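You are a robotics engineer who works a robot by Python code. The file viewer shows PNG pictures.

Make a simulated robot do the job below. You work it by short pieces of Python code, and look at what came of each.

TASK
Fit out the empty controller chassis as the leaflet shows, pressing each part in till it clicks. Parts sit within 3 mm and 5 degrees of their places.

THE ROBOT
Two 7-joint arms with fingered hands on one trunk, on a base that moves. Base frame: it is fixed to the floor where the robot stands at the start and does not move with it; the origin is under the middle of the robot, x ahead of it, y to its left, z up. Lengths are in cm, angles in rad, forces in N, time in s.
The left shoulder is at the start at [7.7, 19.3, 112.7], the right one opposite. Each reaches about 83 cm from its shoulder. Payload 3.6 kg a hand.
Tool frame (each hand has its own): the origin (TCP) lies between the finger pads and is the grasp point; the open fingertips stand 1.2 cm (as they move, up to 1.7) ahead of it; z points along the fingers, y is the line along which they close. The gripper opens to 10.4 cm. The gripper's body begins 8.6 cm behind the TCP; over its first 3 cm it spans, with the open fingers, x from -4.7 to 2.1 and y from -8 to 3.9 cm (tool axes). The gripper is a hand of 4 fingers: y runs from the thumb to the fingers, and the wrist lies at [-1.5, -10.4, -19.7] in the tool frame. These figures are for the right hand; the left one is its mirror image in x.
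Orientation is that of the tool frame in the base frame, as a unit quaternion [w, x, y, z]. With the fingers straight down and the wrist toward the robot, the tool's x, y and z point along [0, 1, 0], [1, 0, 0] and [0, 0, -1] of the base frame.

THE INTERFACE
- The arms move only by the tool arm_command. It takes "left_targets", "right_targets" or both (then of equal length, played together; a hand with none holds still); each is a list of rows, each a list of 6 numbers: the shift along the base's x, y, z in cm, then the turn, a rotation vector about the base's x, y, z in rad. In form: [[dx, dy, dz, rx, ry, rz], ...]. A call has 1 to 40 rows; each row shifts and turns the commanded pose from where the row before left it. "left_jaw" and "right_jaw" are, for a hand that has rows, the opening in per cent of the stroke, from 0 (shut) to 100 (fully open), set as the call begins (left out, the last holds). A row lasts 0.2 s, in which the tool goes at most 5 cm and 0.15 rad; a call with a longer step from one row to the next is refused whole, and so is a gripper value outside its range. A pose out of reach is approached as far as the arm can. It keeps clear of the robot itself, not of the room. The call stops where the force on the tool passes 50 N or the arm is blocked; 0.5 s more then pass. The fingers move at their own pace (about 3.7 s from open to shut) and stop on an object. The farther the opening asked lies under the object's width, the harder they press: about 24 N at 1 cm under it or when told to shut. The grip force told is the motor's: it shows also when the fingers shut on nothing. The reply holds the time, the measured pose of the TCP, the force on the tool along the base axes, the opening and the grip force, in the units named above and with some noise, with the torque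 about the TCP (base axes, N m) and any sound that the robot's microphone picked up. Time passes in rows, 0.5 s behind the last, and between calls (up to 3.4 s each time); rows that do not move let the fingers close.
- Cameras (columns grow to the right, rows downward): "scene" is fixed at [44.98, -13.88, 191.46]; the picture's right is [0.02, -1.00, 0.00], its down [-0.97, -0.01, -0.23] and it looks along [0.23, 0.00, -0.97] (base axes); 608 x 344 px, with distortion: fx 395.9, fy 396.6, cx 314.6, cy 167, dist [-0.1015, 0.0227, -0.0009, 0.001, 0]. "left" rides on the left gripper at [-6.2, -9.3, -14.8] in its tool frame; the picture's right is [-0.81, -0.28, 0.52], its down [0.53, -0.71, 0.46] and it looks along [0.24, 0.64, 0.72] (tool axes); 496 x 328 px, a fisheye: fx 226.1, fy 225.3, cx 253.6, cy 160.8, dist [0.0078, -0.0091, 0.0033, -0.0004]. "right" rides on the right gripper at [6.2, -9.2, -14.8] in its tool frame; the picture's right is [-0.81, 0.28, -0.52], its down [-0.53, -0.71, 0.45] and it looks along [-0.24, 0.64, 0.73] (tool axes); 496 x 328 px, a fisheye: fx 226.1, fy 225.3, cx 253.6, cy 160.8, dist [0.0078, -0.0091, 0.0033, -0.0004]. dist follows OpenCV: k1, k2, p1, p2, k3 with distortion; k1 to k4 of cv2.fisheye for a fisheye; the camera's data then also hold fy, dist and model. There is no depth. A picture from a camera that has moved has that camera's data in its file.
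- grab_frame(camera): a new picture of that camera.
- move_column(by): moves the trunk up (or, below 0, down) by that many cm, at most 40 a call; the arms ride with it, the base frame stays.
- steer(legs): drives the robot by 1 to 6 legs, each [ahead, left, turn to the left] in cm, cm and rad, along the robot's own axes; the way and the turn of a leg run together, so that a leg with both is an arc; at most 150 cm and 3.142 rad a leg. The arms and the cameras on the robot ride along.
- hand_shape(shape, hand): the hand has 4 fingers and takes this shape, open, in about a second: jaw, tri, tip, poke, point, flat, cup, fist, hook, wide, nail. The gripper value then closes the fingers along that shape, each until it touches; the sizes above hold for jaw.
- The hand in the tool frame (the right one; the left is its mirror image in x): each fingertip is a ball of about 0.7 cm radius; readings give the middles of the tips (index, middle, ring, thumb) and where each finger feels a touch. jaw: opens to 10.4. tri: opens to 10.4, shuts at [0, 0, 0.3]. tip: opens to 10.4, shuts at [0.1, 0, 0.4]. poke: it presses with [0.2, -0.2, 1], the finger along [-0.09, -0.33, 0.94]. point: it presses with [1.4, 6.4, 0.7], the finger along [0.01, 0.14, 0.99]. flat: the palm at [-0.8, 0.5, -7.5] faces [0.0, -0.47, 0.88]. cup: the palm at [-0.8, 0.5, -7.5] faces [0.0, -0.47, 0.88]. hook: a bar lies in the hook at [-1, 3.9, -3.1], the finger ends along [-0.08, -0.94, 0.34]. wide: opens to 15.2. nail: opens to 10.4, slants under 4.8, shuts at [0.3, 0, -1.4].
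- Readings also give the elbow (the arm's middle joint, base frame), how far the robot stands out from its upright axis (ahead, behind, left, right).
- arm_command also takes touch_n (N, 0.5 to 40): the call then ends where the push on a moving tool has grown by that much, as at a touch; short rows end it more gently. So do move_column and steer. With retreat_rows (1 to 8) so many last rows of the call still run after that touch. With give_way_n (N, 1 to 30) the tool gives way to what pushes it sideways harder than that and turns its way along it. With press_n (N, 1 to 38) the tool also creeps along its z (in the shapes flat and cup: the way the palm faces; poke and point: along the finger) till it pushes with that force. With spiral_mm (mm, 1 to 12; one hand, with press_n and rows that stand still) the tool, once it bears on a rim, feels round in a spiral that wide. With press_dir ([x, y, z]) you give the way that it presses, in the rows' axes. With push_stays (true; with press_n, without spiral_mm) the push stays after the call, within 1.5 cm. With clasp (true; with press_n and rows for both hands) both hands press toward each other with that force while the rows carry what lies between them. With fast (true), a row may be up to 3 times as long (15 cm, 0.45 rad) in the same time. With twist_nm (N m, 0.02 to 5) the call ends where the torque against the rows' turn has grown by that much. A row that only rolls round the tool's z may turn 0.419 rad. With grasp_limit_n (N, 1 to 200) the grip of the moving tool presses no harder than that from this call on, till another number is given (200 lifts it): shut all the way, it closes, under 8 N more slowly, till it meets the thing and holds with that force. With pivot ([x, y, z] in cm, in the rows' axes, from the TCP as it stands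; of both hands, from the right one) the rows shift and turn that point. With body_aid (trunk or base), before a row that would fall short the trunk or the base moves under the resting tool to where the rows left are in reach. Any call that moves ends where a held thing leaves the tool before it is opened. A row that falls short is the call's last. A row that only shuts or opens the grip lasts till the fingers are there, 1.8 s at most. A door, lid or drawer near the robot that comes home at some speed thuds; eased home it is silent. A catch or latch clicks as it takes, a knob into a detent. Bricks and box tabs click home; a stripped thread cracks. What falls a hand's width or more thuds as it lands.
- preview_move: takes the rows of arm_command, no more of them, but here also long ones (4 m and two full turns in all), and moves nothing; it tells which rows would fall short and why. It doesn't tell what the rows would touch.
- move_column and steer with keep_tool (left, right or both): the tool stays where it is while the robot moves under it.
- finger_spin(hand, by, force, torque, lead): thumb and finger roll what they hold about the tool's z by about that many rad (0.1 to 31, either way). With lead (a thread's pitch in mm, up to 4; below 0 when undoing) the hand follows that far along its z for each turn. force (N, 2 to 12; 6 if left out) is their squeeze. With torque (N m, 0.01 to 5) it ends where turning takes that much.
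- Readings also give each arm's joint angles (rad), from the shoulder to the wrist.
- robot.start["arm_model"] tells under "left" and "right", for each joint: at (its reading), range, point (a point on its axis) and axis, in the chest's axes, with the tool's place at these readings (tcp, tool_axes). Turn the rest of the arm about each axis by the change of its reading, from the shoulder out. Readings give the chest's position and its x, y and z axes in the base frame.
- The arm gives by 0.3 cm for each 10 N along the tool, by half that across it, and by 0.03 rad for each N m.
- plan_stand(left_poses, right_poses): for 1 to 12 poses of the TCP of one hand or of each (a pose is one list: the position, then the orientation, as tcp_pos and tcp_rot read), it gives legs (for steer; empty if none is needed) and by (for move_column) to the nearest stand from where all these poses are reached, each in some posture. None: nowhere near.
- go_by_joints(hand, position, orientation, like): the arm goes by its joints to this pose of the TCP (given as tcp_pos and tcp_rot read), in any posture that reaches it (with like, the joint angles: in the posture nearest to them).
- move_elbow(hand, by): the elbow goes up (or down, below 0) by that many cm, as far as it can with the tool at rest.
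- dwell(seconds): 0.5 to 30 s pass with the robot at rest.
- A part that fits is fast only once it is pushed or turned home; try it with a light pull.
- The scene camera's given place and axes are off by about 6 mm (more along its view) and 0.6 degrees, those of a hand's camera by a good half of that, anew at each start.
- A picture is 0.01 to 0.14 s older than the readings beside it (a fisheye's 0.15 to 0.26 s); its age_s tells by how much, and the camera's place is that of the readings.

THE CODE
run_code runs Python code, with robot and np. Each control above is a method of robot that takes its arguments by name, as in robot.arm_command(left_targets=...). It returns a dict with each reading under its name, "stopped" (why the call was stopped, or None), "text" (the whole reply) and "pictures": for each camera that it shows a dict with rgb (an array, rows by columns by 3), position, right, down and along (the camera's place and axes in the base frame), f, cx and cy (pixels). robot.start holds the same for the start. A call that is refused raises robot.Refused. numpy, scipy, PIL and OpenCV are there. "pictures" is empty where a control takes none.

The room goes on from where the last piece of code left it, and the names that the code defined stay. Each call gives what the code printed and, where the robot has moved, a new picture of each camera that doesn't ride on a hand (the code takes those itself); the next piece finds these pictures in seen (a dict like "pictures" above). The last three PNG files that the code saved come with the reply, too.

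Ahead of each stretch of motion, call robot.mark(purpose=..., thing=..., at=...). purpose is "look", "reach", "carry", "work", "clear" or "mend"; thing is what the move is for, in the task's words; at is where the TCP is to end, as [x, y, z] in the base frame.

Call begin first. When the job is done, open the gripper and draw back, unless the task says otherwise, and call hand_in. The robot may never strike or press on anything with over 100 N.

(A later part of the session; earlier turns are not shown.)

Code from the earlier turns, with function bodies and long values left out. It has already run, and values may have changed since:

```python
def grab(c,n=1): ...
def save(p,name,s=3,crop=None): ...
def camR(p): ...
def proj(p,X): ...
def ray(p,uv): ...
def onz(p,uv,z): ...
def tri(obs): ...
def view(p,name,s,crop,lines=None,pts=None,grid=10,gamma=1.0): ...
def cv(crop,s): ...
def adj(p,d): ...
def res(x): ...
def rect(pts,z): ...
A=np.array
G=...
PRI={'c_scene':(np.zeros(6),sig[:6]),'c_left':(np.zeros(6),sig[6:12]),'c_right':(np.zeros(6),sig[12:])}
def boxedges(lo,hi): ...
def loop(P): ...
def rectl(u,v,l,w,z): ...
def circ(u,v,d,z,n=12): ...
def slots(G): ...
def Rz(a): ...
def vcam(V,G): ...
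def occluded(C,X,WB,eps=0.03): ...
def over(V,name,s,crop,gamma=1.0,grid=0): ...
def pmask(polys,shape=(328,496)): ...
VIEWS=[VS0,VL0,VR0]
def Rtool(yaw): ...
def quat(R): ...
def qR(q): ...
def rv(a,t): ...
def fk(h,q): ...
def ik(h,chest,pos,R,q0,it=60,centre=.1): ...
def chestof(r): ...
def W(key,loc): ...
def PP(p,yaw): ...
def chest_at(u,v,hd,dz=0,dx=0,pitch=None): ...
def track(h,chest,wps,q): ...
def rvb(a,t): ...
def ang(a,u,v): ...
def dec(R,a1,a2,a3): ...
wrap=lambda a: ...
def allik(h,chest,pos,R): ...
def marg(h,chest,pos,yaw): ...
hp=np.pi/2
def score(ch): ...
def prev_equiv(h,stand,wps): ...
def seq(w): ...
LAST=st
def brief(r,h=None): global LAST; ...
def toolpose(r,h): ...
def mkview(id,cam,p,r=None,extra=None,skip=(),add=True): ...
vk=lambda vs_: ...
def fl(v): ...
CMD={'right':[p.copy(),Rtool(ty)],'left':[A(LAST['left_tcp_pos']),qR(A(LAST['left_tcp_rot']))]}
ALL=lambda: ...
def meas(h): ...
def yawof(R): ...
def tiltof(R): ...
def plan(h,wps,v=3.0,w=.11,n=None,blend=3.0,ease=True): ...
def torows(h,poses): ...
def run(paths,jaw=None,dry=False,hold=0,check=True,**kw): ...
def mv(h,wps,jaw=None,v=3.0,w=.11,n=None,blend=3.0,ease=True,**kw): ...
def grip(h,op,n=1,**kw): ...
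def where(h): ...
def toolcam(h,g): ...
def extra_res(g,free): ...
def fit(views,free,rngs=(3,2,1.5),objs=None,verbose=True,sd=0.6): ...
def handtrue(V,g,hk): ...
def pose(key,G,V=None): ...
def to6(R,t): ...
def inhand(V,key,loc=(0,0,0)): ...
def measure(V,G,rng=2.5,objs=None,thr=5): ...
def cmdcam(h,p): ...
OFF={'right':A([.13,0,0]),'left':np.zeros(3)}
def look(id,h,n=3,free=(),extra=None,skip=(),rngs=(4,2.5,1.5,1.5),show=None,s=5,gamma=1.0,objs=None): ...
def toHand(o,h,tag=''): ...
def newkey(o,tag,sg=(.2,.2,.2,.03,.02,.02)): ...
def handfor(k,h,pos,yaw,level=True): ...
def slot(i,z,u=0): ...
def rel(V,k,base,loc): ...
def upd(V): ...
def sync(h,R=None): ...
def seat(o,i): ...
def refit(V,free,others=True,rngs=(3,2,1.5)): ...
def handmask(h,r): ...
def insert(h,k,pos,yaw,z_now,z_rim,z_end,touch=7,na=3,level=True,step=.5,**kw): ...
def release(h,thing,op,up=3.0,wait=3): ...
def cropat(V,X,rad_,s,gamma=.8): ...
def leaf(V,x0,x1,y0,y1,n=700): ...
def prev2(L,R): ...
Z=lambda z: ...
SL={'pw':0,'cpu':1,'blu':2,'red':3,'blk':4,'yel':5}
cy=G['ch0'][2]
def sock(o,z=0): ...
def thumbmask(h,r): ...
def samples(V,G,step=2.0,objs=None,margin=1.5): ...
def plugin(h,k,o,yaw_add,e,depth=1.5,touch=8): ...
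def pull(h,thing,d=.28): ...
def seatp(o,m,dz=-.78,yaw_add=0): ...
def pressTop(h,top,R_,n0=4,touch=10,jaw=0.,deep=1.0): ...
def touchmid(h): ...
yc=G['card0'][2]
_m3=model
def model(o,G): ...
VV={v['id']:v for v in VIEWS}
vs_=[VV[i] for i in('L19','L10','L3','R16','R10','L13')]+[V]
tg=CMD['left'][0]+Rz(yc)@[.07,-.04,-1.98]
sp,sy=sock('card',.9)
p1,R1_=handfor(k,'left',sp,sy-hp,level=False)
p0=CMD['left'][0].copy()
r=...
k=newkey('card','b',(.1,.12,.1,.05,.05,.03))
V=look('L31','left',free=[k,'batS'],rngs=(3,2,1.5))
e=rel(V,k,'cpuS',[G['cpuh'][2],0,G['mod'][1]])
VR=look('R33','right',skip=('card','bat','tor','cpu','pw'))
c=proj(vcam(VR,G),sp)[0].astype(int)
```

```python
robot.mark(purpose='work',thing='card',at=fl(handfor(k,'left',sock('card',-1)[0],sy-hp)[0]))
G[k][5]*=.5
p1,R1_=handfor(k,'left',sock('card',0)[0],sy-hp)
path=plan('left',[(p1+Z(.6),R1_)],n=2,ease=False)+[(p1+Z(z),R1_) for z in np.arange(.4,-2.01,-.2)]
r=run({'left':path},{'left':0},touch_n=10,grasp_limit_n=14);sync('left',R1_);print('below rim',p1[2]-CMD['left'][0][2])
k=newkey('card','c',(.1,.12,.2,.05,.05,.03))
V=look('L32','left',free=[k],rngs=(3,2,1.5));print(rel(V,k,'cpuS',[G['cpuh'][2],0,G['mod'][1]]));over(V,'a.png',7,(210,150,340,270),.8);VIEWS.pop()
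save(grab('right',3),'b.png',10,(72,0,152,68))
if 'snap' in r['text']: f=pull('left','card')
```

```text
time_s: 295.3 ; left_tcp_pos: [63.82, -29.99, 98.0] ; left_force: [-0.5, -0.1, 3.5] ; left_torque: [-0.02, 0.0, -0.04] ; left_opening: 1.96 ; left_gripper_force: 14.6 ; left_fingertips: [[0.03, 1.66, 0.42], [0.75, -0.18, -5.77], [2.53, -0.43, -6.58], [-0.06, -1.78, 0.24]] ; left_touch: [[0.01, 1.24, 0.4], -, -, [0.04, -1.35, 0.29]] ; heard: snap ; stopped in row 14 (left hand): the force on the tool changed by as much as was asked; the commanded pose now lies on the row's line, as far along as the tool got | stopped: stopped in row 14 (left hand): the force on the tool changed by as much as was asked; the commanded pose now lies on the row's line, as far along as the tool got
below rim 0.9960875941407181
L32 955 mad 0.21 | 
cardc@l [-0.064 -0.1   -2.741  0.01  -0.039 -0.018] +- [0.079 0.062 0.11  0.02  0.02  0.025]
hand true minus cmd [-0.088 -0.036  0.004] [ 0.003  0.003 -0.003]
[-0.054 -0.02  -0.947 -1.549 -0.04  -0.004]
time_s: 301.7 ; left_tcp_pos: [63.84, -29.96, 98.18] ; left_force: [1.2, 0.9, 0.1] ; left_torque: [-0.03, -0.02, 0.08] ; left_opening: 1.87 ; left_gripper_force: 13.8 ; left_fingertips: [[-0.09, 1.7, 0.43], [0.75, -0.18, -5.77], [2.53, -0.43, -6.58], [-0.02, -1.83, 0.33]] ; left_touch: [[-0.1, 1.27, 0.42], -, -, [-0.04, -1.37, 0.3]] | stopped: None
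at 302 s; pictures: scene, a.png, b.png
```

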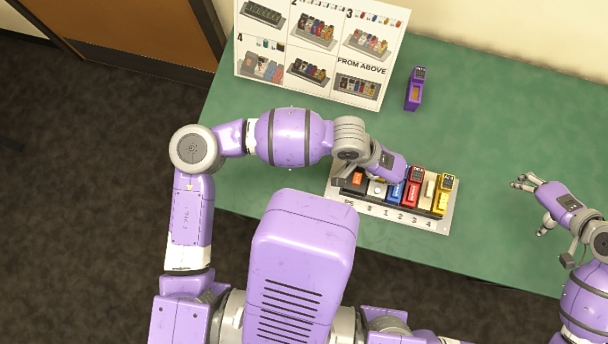

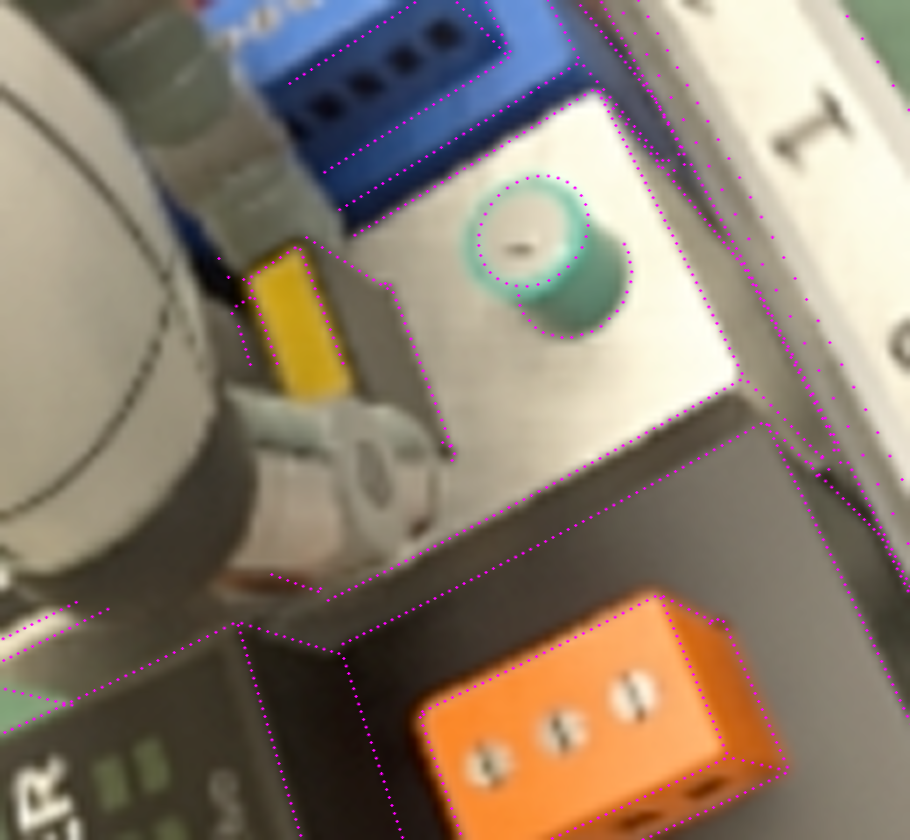

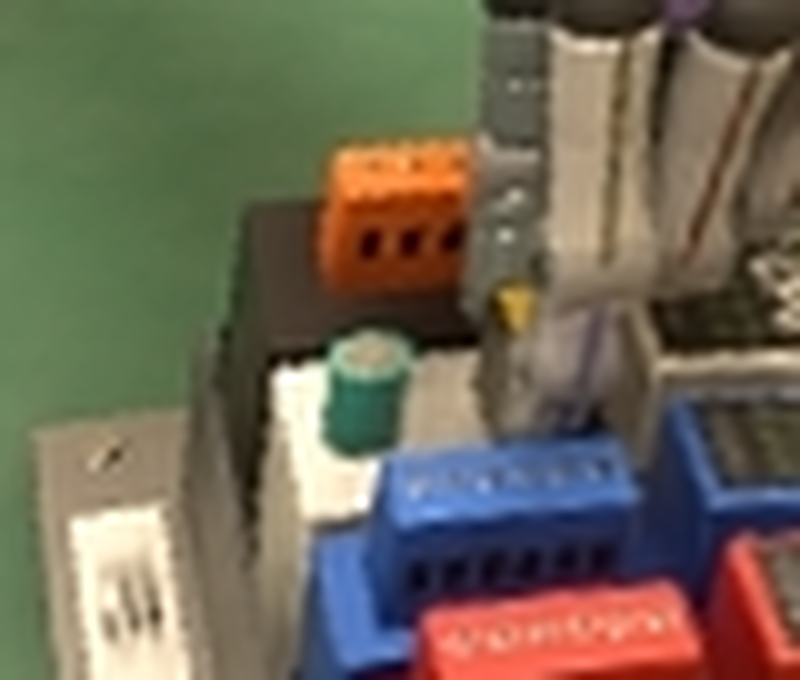

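```python
robot.mark(purpose='work',thing='card',at=fl(CMD['left'][0]+Z(.25)))
r=mv('left',[(CMD['left'][0]+Z(.25),None)],n=1,hold=2,check=False)
k=newkey('card','d',(.1,.12,.2,.05,.05,.03))
V=look('L33','left',free=[k],rngs=(3,2,1.5));print(rel(V,k,'cpuS',[G['cpuh'][2],0,G['mod'][1]]));over(V,'a.png',7,(210,150,340,270),.8);VIEWS.pop();
```

```text
time_s: 303.1 ; left_tcp_pos: [63.97, -29.97, 98.19] ; left_force: [0.7, -0.6, -6.8] ; left_mean force: [0.16, -0.64, -6.07] ; left_torque: [0.0, -0.01, 0.01] ; left_opening: 1.87 ; left_gripper_force: 14.2 ; left_fingertips: [[-0.18, 1.67, 0.35], [0.75, -0.18, -5.77], [2.53, -0.43, -6.58], [-0.16, -1.73, 0.24]] ; left_touch: [[-0.05, 1.3, 0.41], -, -, [-0.12, -1.34, 0.35]] | stopped: None
L33 916 mad 0.2 | 
cardd@l [-0.06  -0.174 -2.89   0.002 -0.045 -0.014] +- [0.078 0.057 0.11  0.019 0.018 0.025]
hand true minus cmd [-0.014 -0.082 -0.279] [ 0.004  0.004 -0.004]
[-0.046 -0.045 -0.85  -1.557 -0.046  0.001]
at 304 s; pictures: scene, a.png
```

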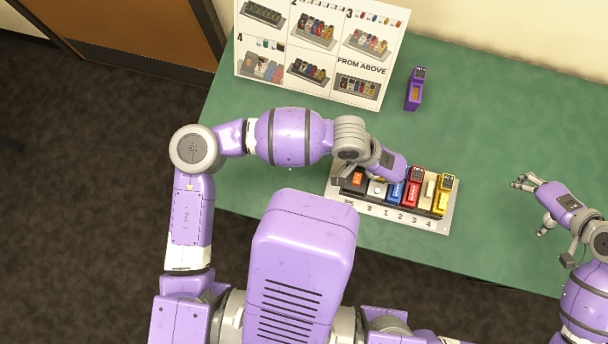

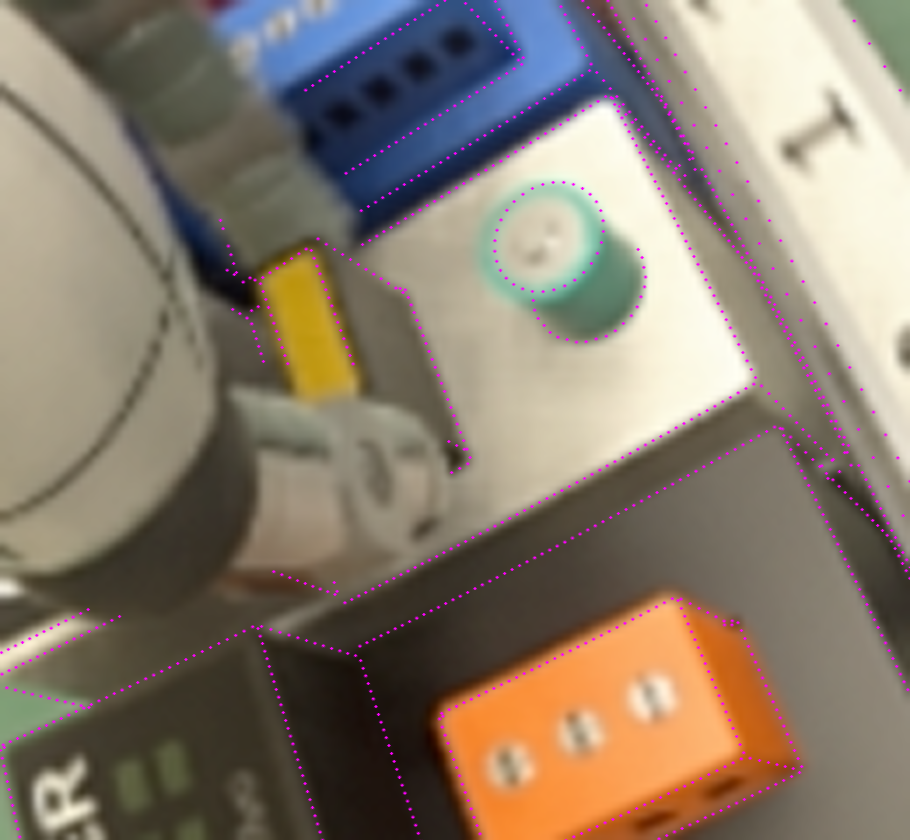

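```python
seatp('card','card',-.95,-hp)
release('left','card',3.1,up=3.5,wait=2)
restL=A([62,-6,106.]);robot.mark(purpose='clear',thing='card',at=fl(restL))
r=mv('left',[(CMD['left'][0]+[0,1,2],None),(restL,-1.0)],jaw=10.4,v=2.2,hold=2,grasp_limit_n=200)
OFF['left']=np.zeros(3)
VL=look('L34','left');VR=look('R34','right');VS=mkview('S9','scene',grab('scene',10),extra=[[(0,100),(300,100),(325,150),(322,200),(360,200),(360,344),(0,344)]])
PK=['torS','tblS','treS','tyeS','batS','cardS']
for kk in PK: PRI[kk]=(PRI[kk][0],A([.1,.1,.3,.03,.04,.04]))
VV={v['id']:v for v in VIEWS}
vs_=[VL,VR,VS,VV['L31'],VV['L26'],VV['L21'],VV['L29']]
fit(vs_,PK+[o+'S' for o in SL]+['pur0']+vk(vs_),rngs=(2,1.5),verbose=['pur0'])
for o,i in SL.items(): print(o,rel(VL,o+'S','ch0',[0,slots(G)[0][i],0]))
for kk,m,u in[('torS','pwS',G['sockP'][0]),('tblS','bluS',G['sock'][0]),('treS','redS',G['sock'][0]),('tyeS','yelS',G['sock'][0]),('batS','cpuS',G['cpuh'][0]),('cardS','cpuS',G['cpuh'][2])]: print(kk,rel(VL,kk,m,[u,0,G['mod'][1]]))
save(VS['p'],'a.png',7,(300,55,470,245));save(VL['p'],'b.png',5,(190,0,420,230));save(VR['p'],'c.png',6,(40,0,250,200))
```

```text
time_s: 308.0 ; left_tcp_pos: [63.91, -29.92, 102.12] ; left_force: [-0.9, -0.6, -0.3] ; left_torque: [0.0, -0.01, 0.0] ; left_opening: 2.92 ; left_gripper_force: 0.0 ; left_fingertips: [[0.07, 2.24, 0.37], [0.8, -0.4, -4.74], [2.5, -0.7, -5.61], [0.0, -2.28, 0.28]] | stopped: None
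time_s: 311.8 ; left_tcp_pos: [62.15, -6.01, 106.01] ; left_force: [0.6, -0.1, 0.0] ; left_mean force: [0.27, -0.05, 0.08] ; left_torque: [-0.02, 0.0, 0.02] ; left_opening: 10.36 ; left_gripper_force: 0.1 ; left_fingertips: [[0.04, 5.81, 0.24], [0.8, -0.4, -4.74], [2.5, -0.7, -5.61], [0.0, -5.98, 0.09]] | stopped: None
L34 582 mad 0.25 | 
hand true minus cmd [ 0.014 -0.068  0.025] [0.002 0.    0.   ]
R34 747 mad 0.21 | 
hand true minus cmd [ 0.103  0.08  -0.03 ] [ 0.005  0.004 -0.003]
L34 588 mad 0.19 | R34 733 mad 0.15 | S9 450 mad 0.11 | L31 957 mad 0.13 | L26 840 mad 0.17 | L21 841 mad 0.17 | L29 939 mad 0.17 | 
pur0 [ 89.837 -41.014  -0.204] +- [0.026 0.019 0.004]
pw [-0.075 -0.03   1.604 -0.     0.     0.002]
cpu [ 0.022 -0.02   1.702 -0.004 -0.001 -0.012]
blu [-0.069  0.023  1.672 -0.004 -0.002 -0.002]
red [-0.11   0.01   1.617 -0.008 -0.001  0.006]
blk [ 0.043  0.028  1.699  0.003  0.002 -0.008]
yel [-0.047  0.028  1.62  -0.005  0.003 -0.002]
torS [ 0.026 -0.036 -0.596  0.003 -0.003 -0.011]
tblS [-0.012 -0.031 -0.607  0.    -0.     0.003]
treS [ 0.025  0.003 -0.578  0.017 -0.001 -0.014]
tyeS [-0.013 -0.069 -0.566  0.01  -0.032 -0.004]
batS [-0.081 -0.039 -0.892  0.002 -0.004  0.012]
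cardS [ 0.024 -0.028 -0.717 -1.557 -0.014  0.008]
at 320 s; pictures: scene, a.png, b.png, c.png
```

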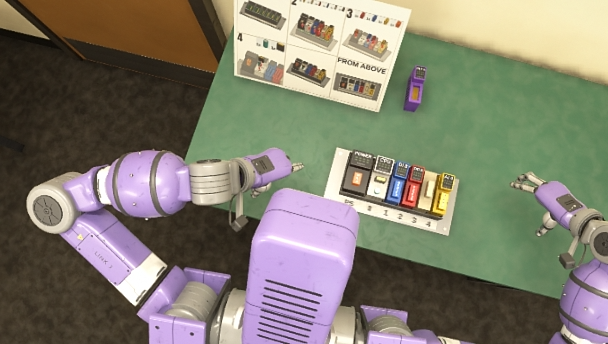

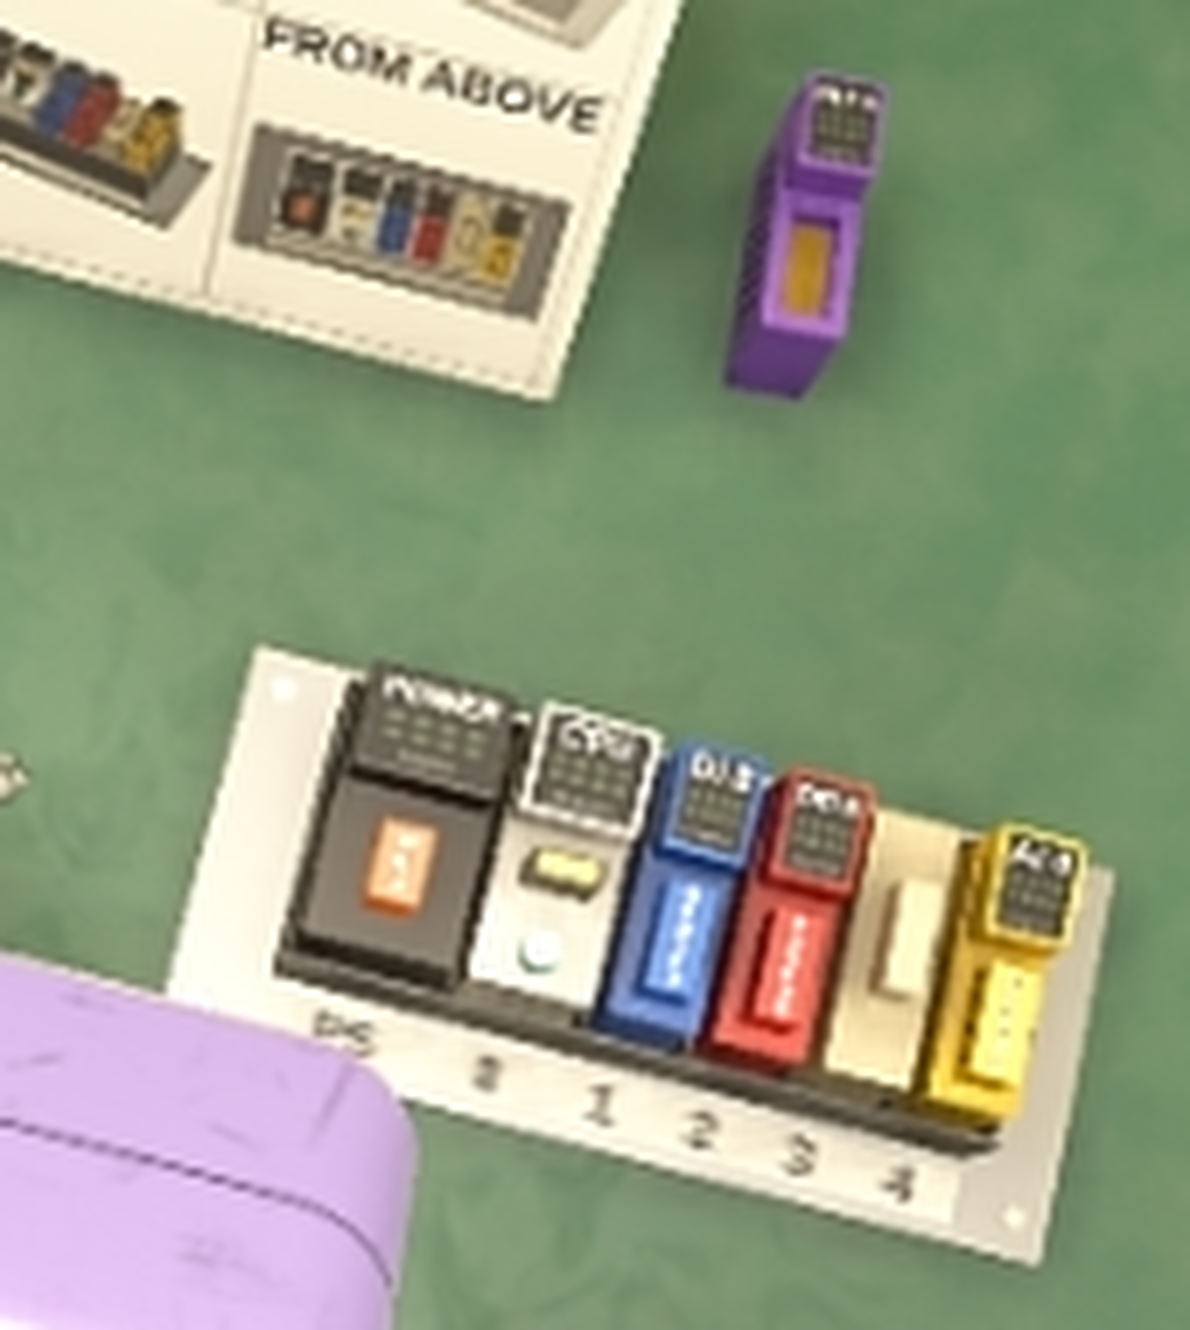

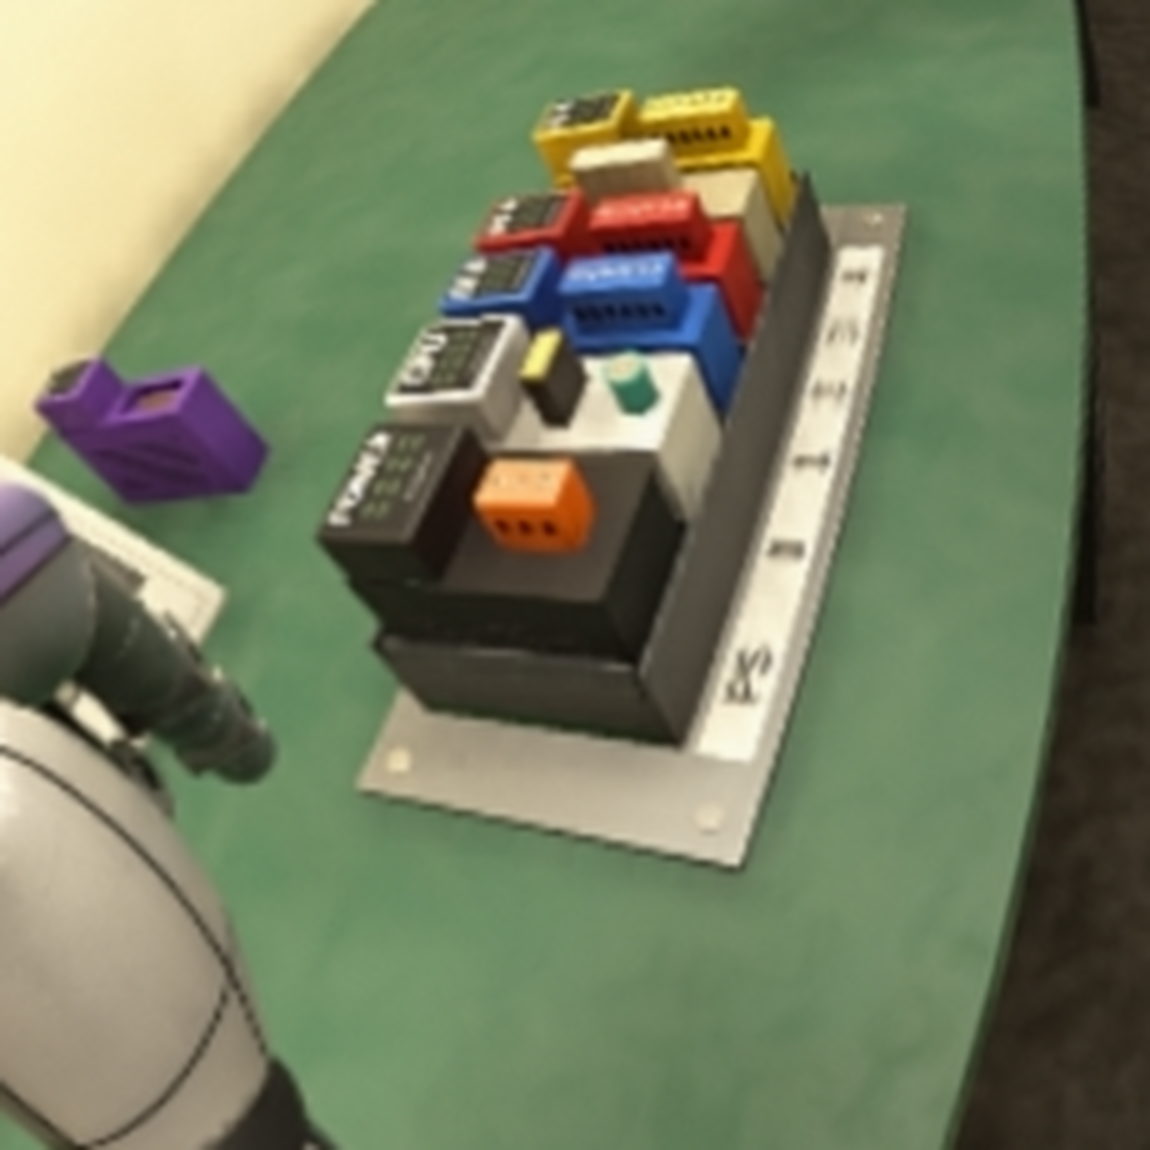

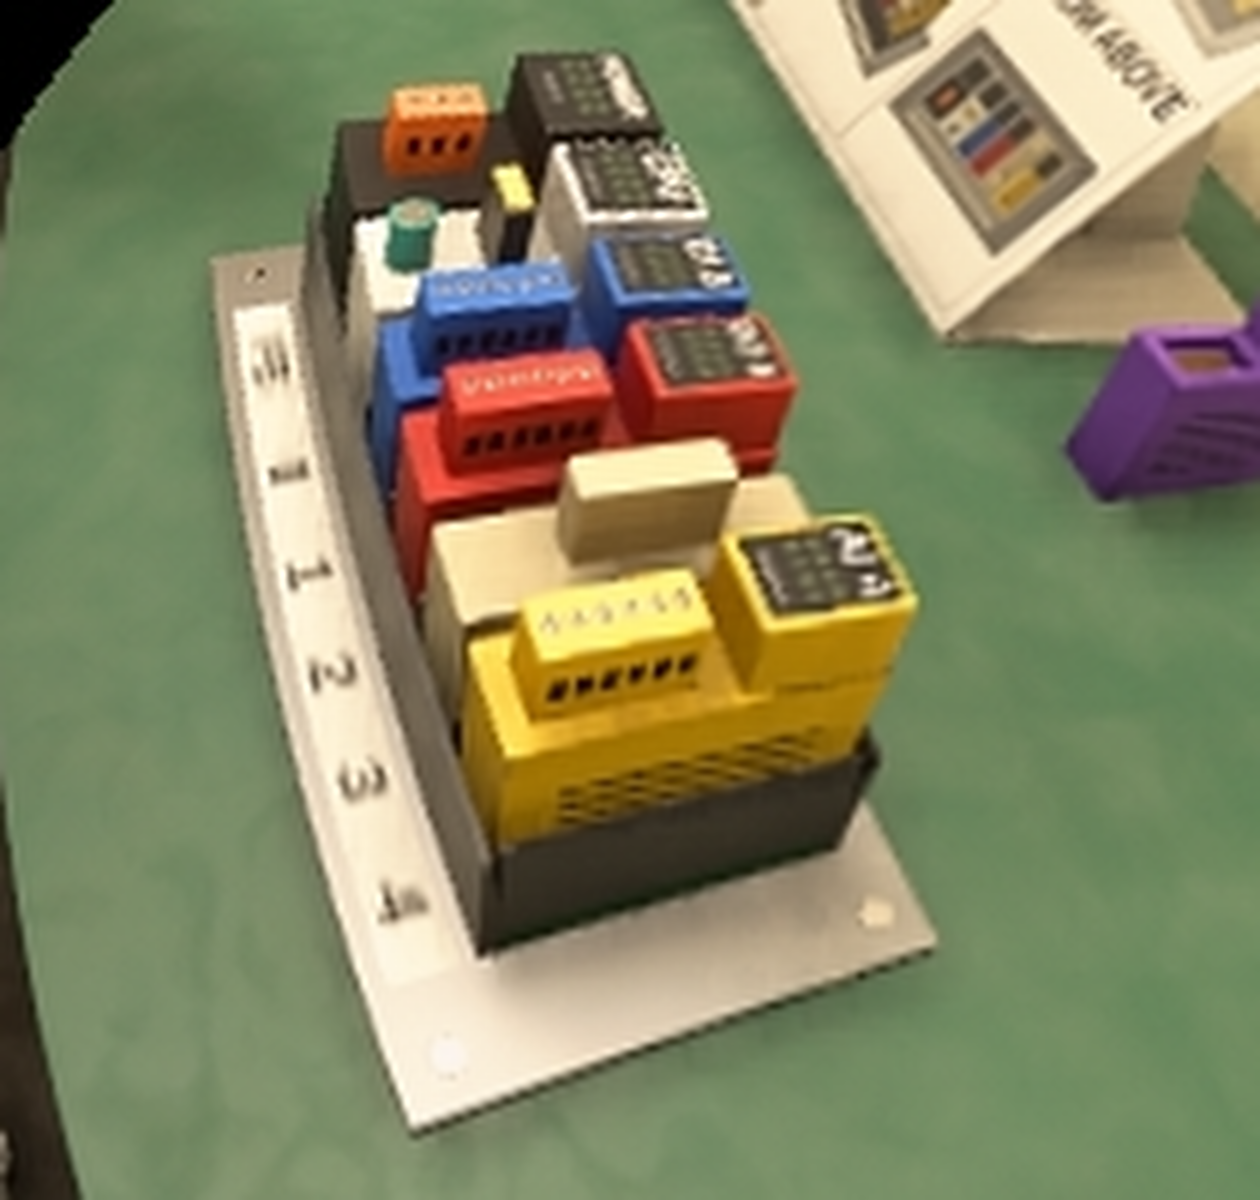

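Request:
hand_in()

```text
Handed in.
```

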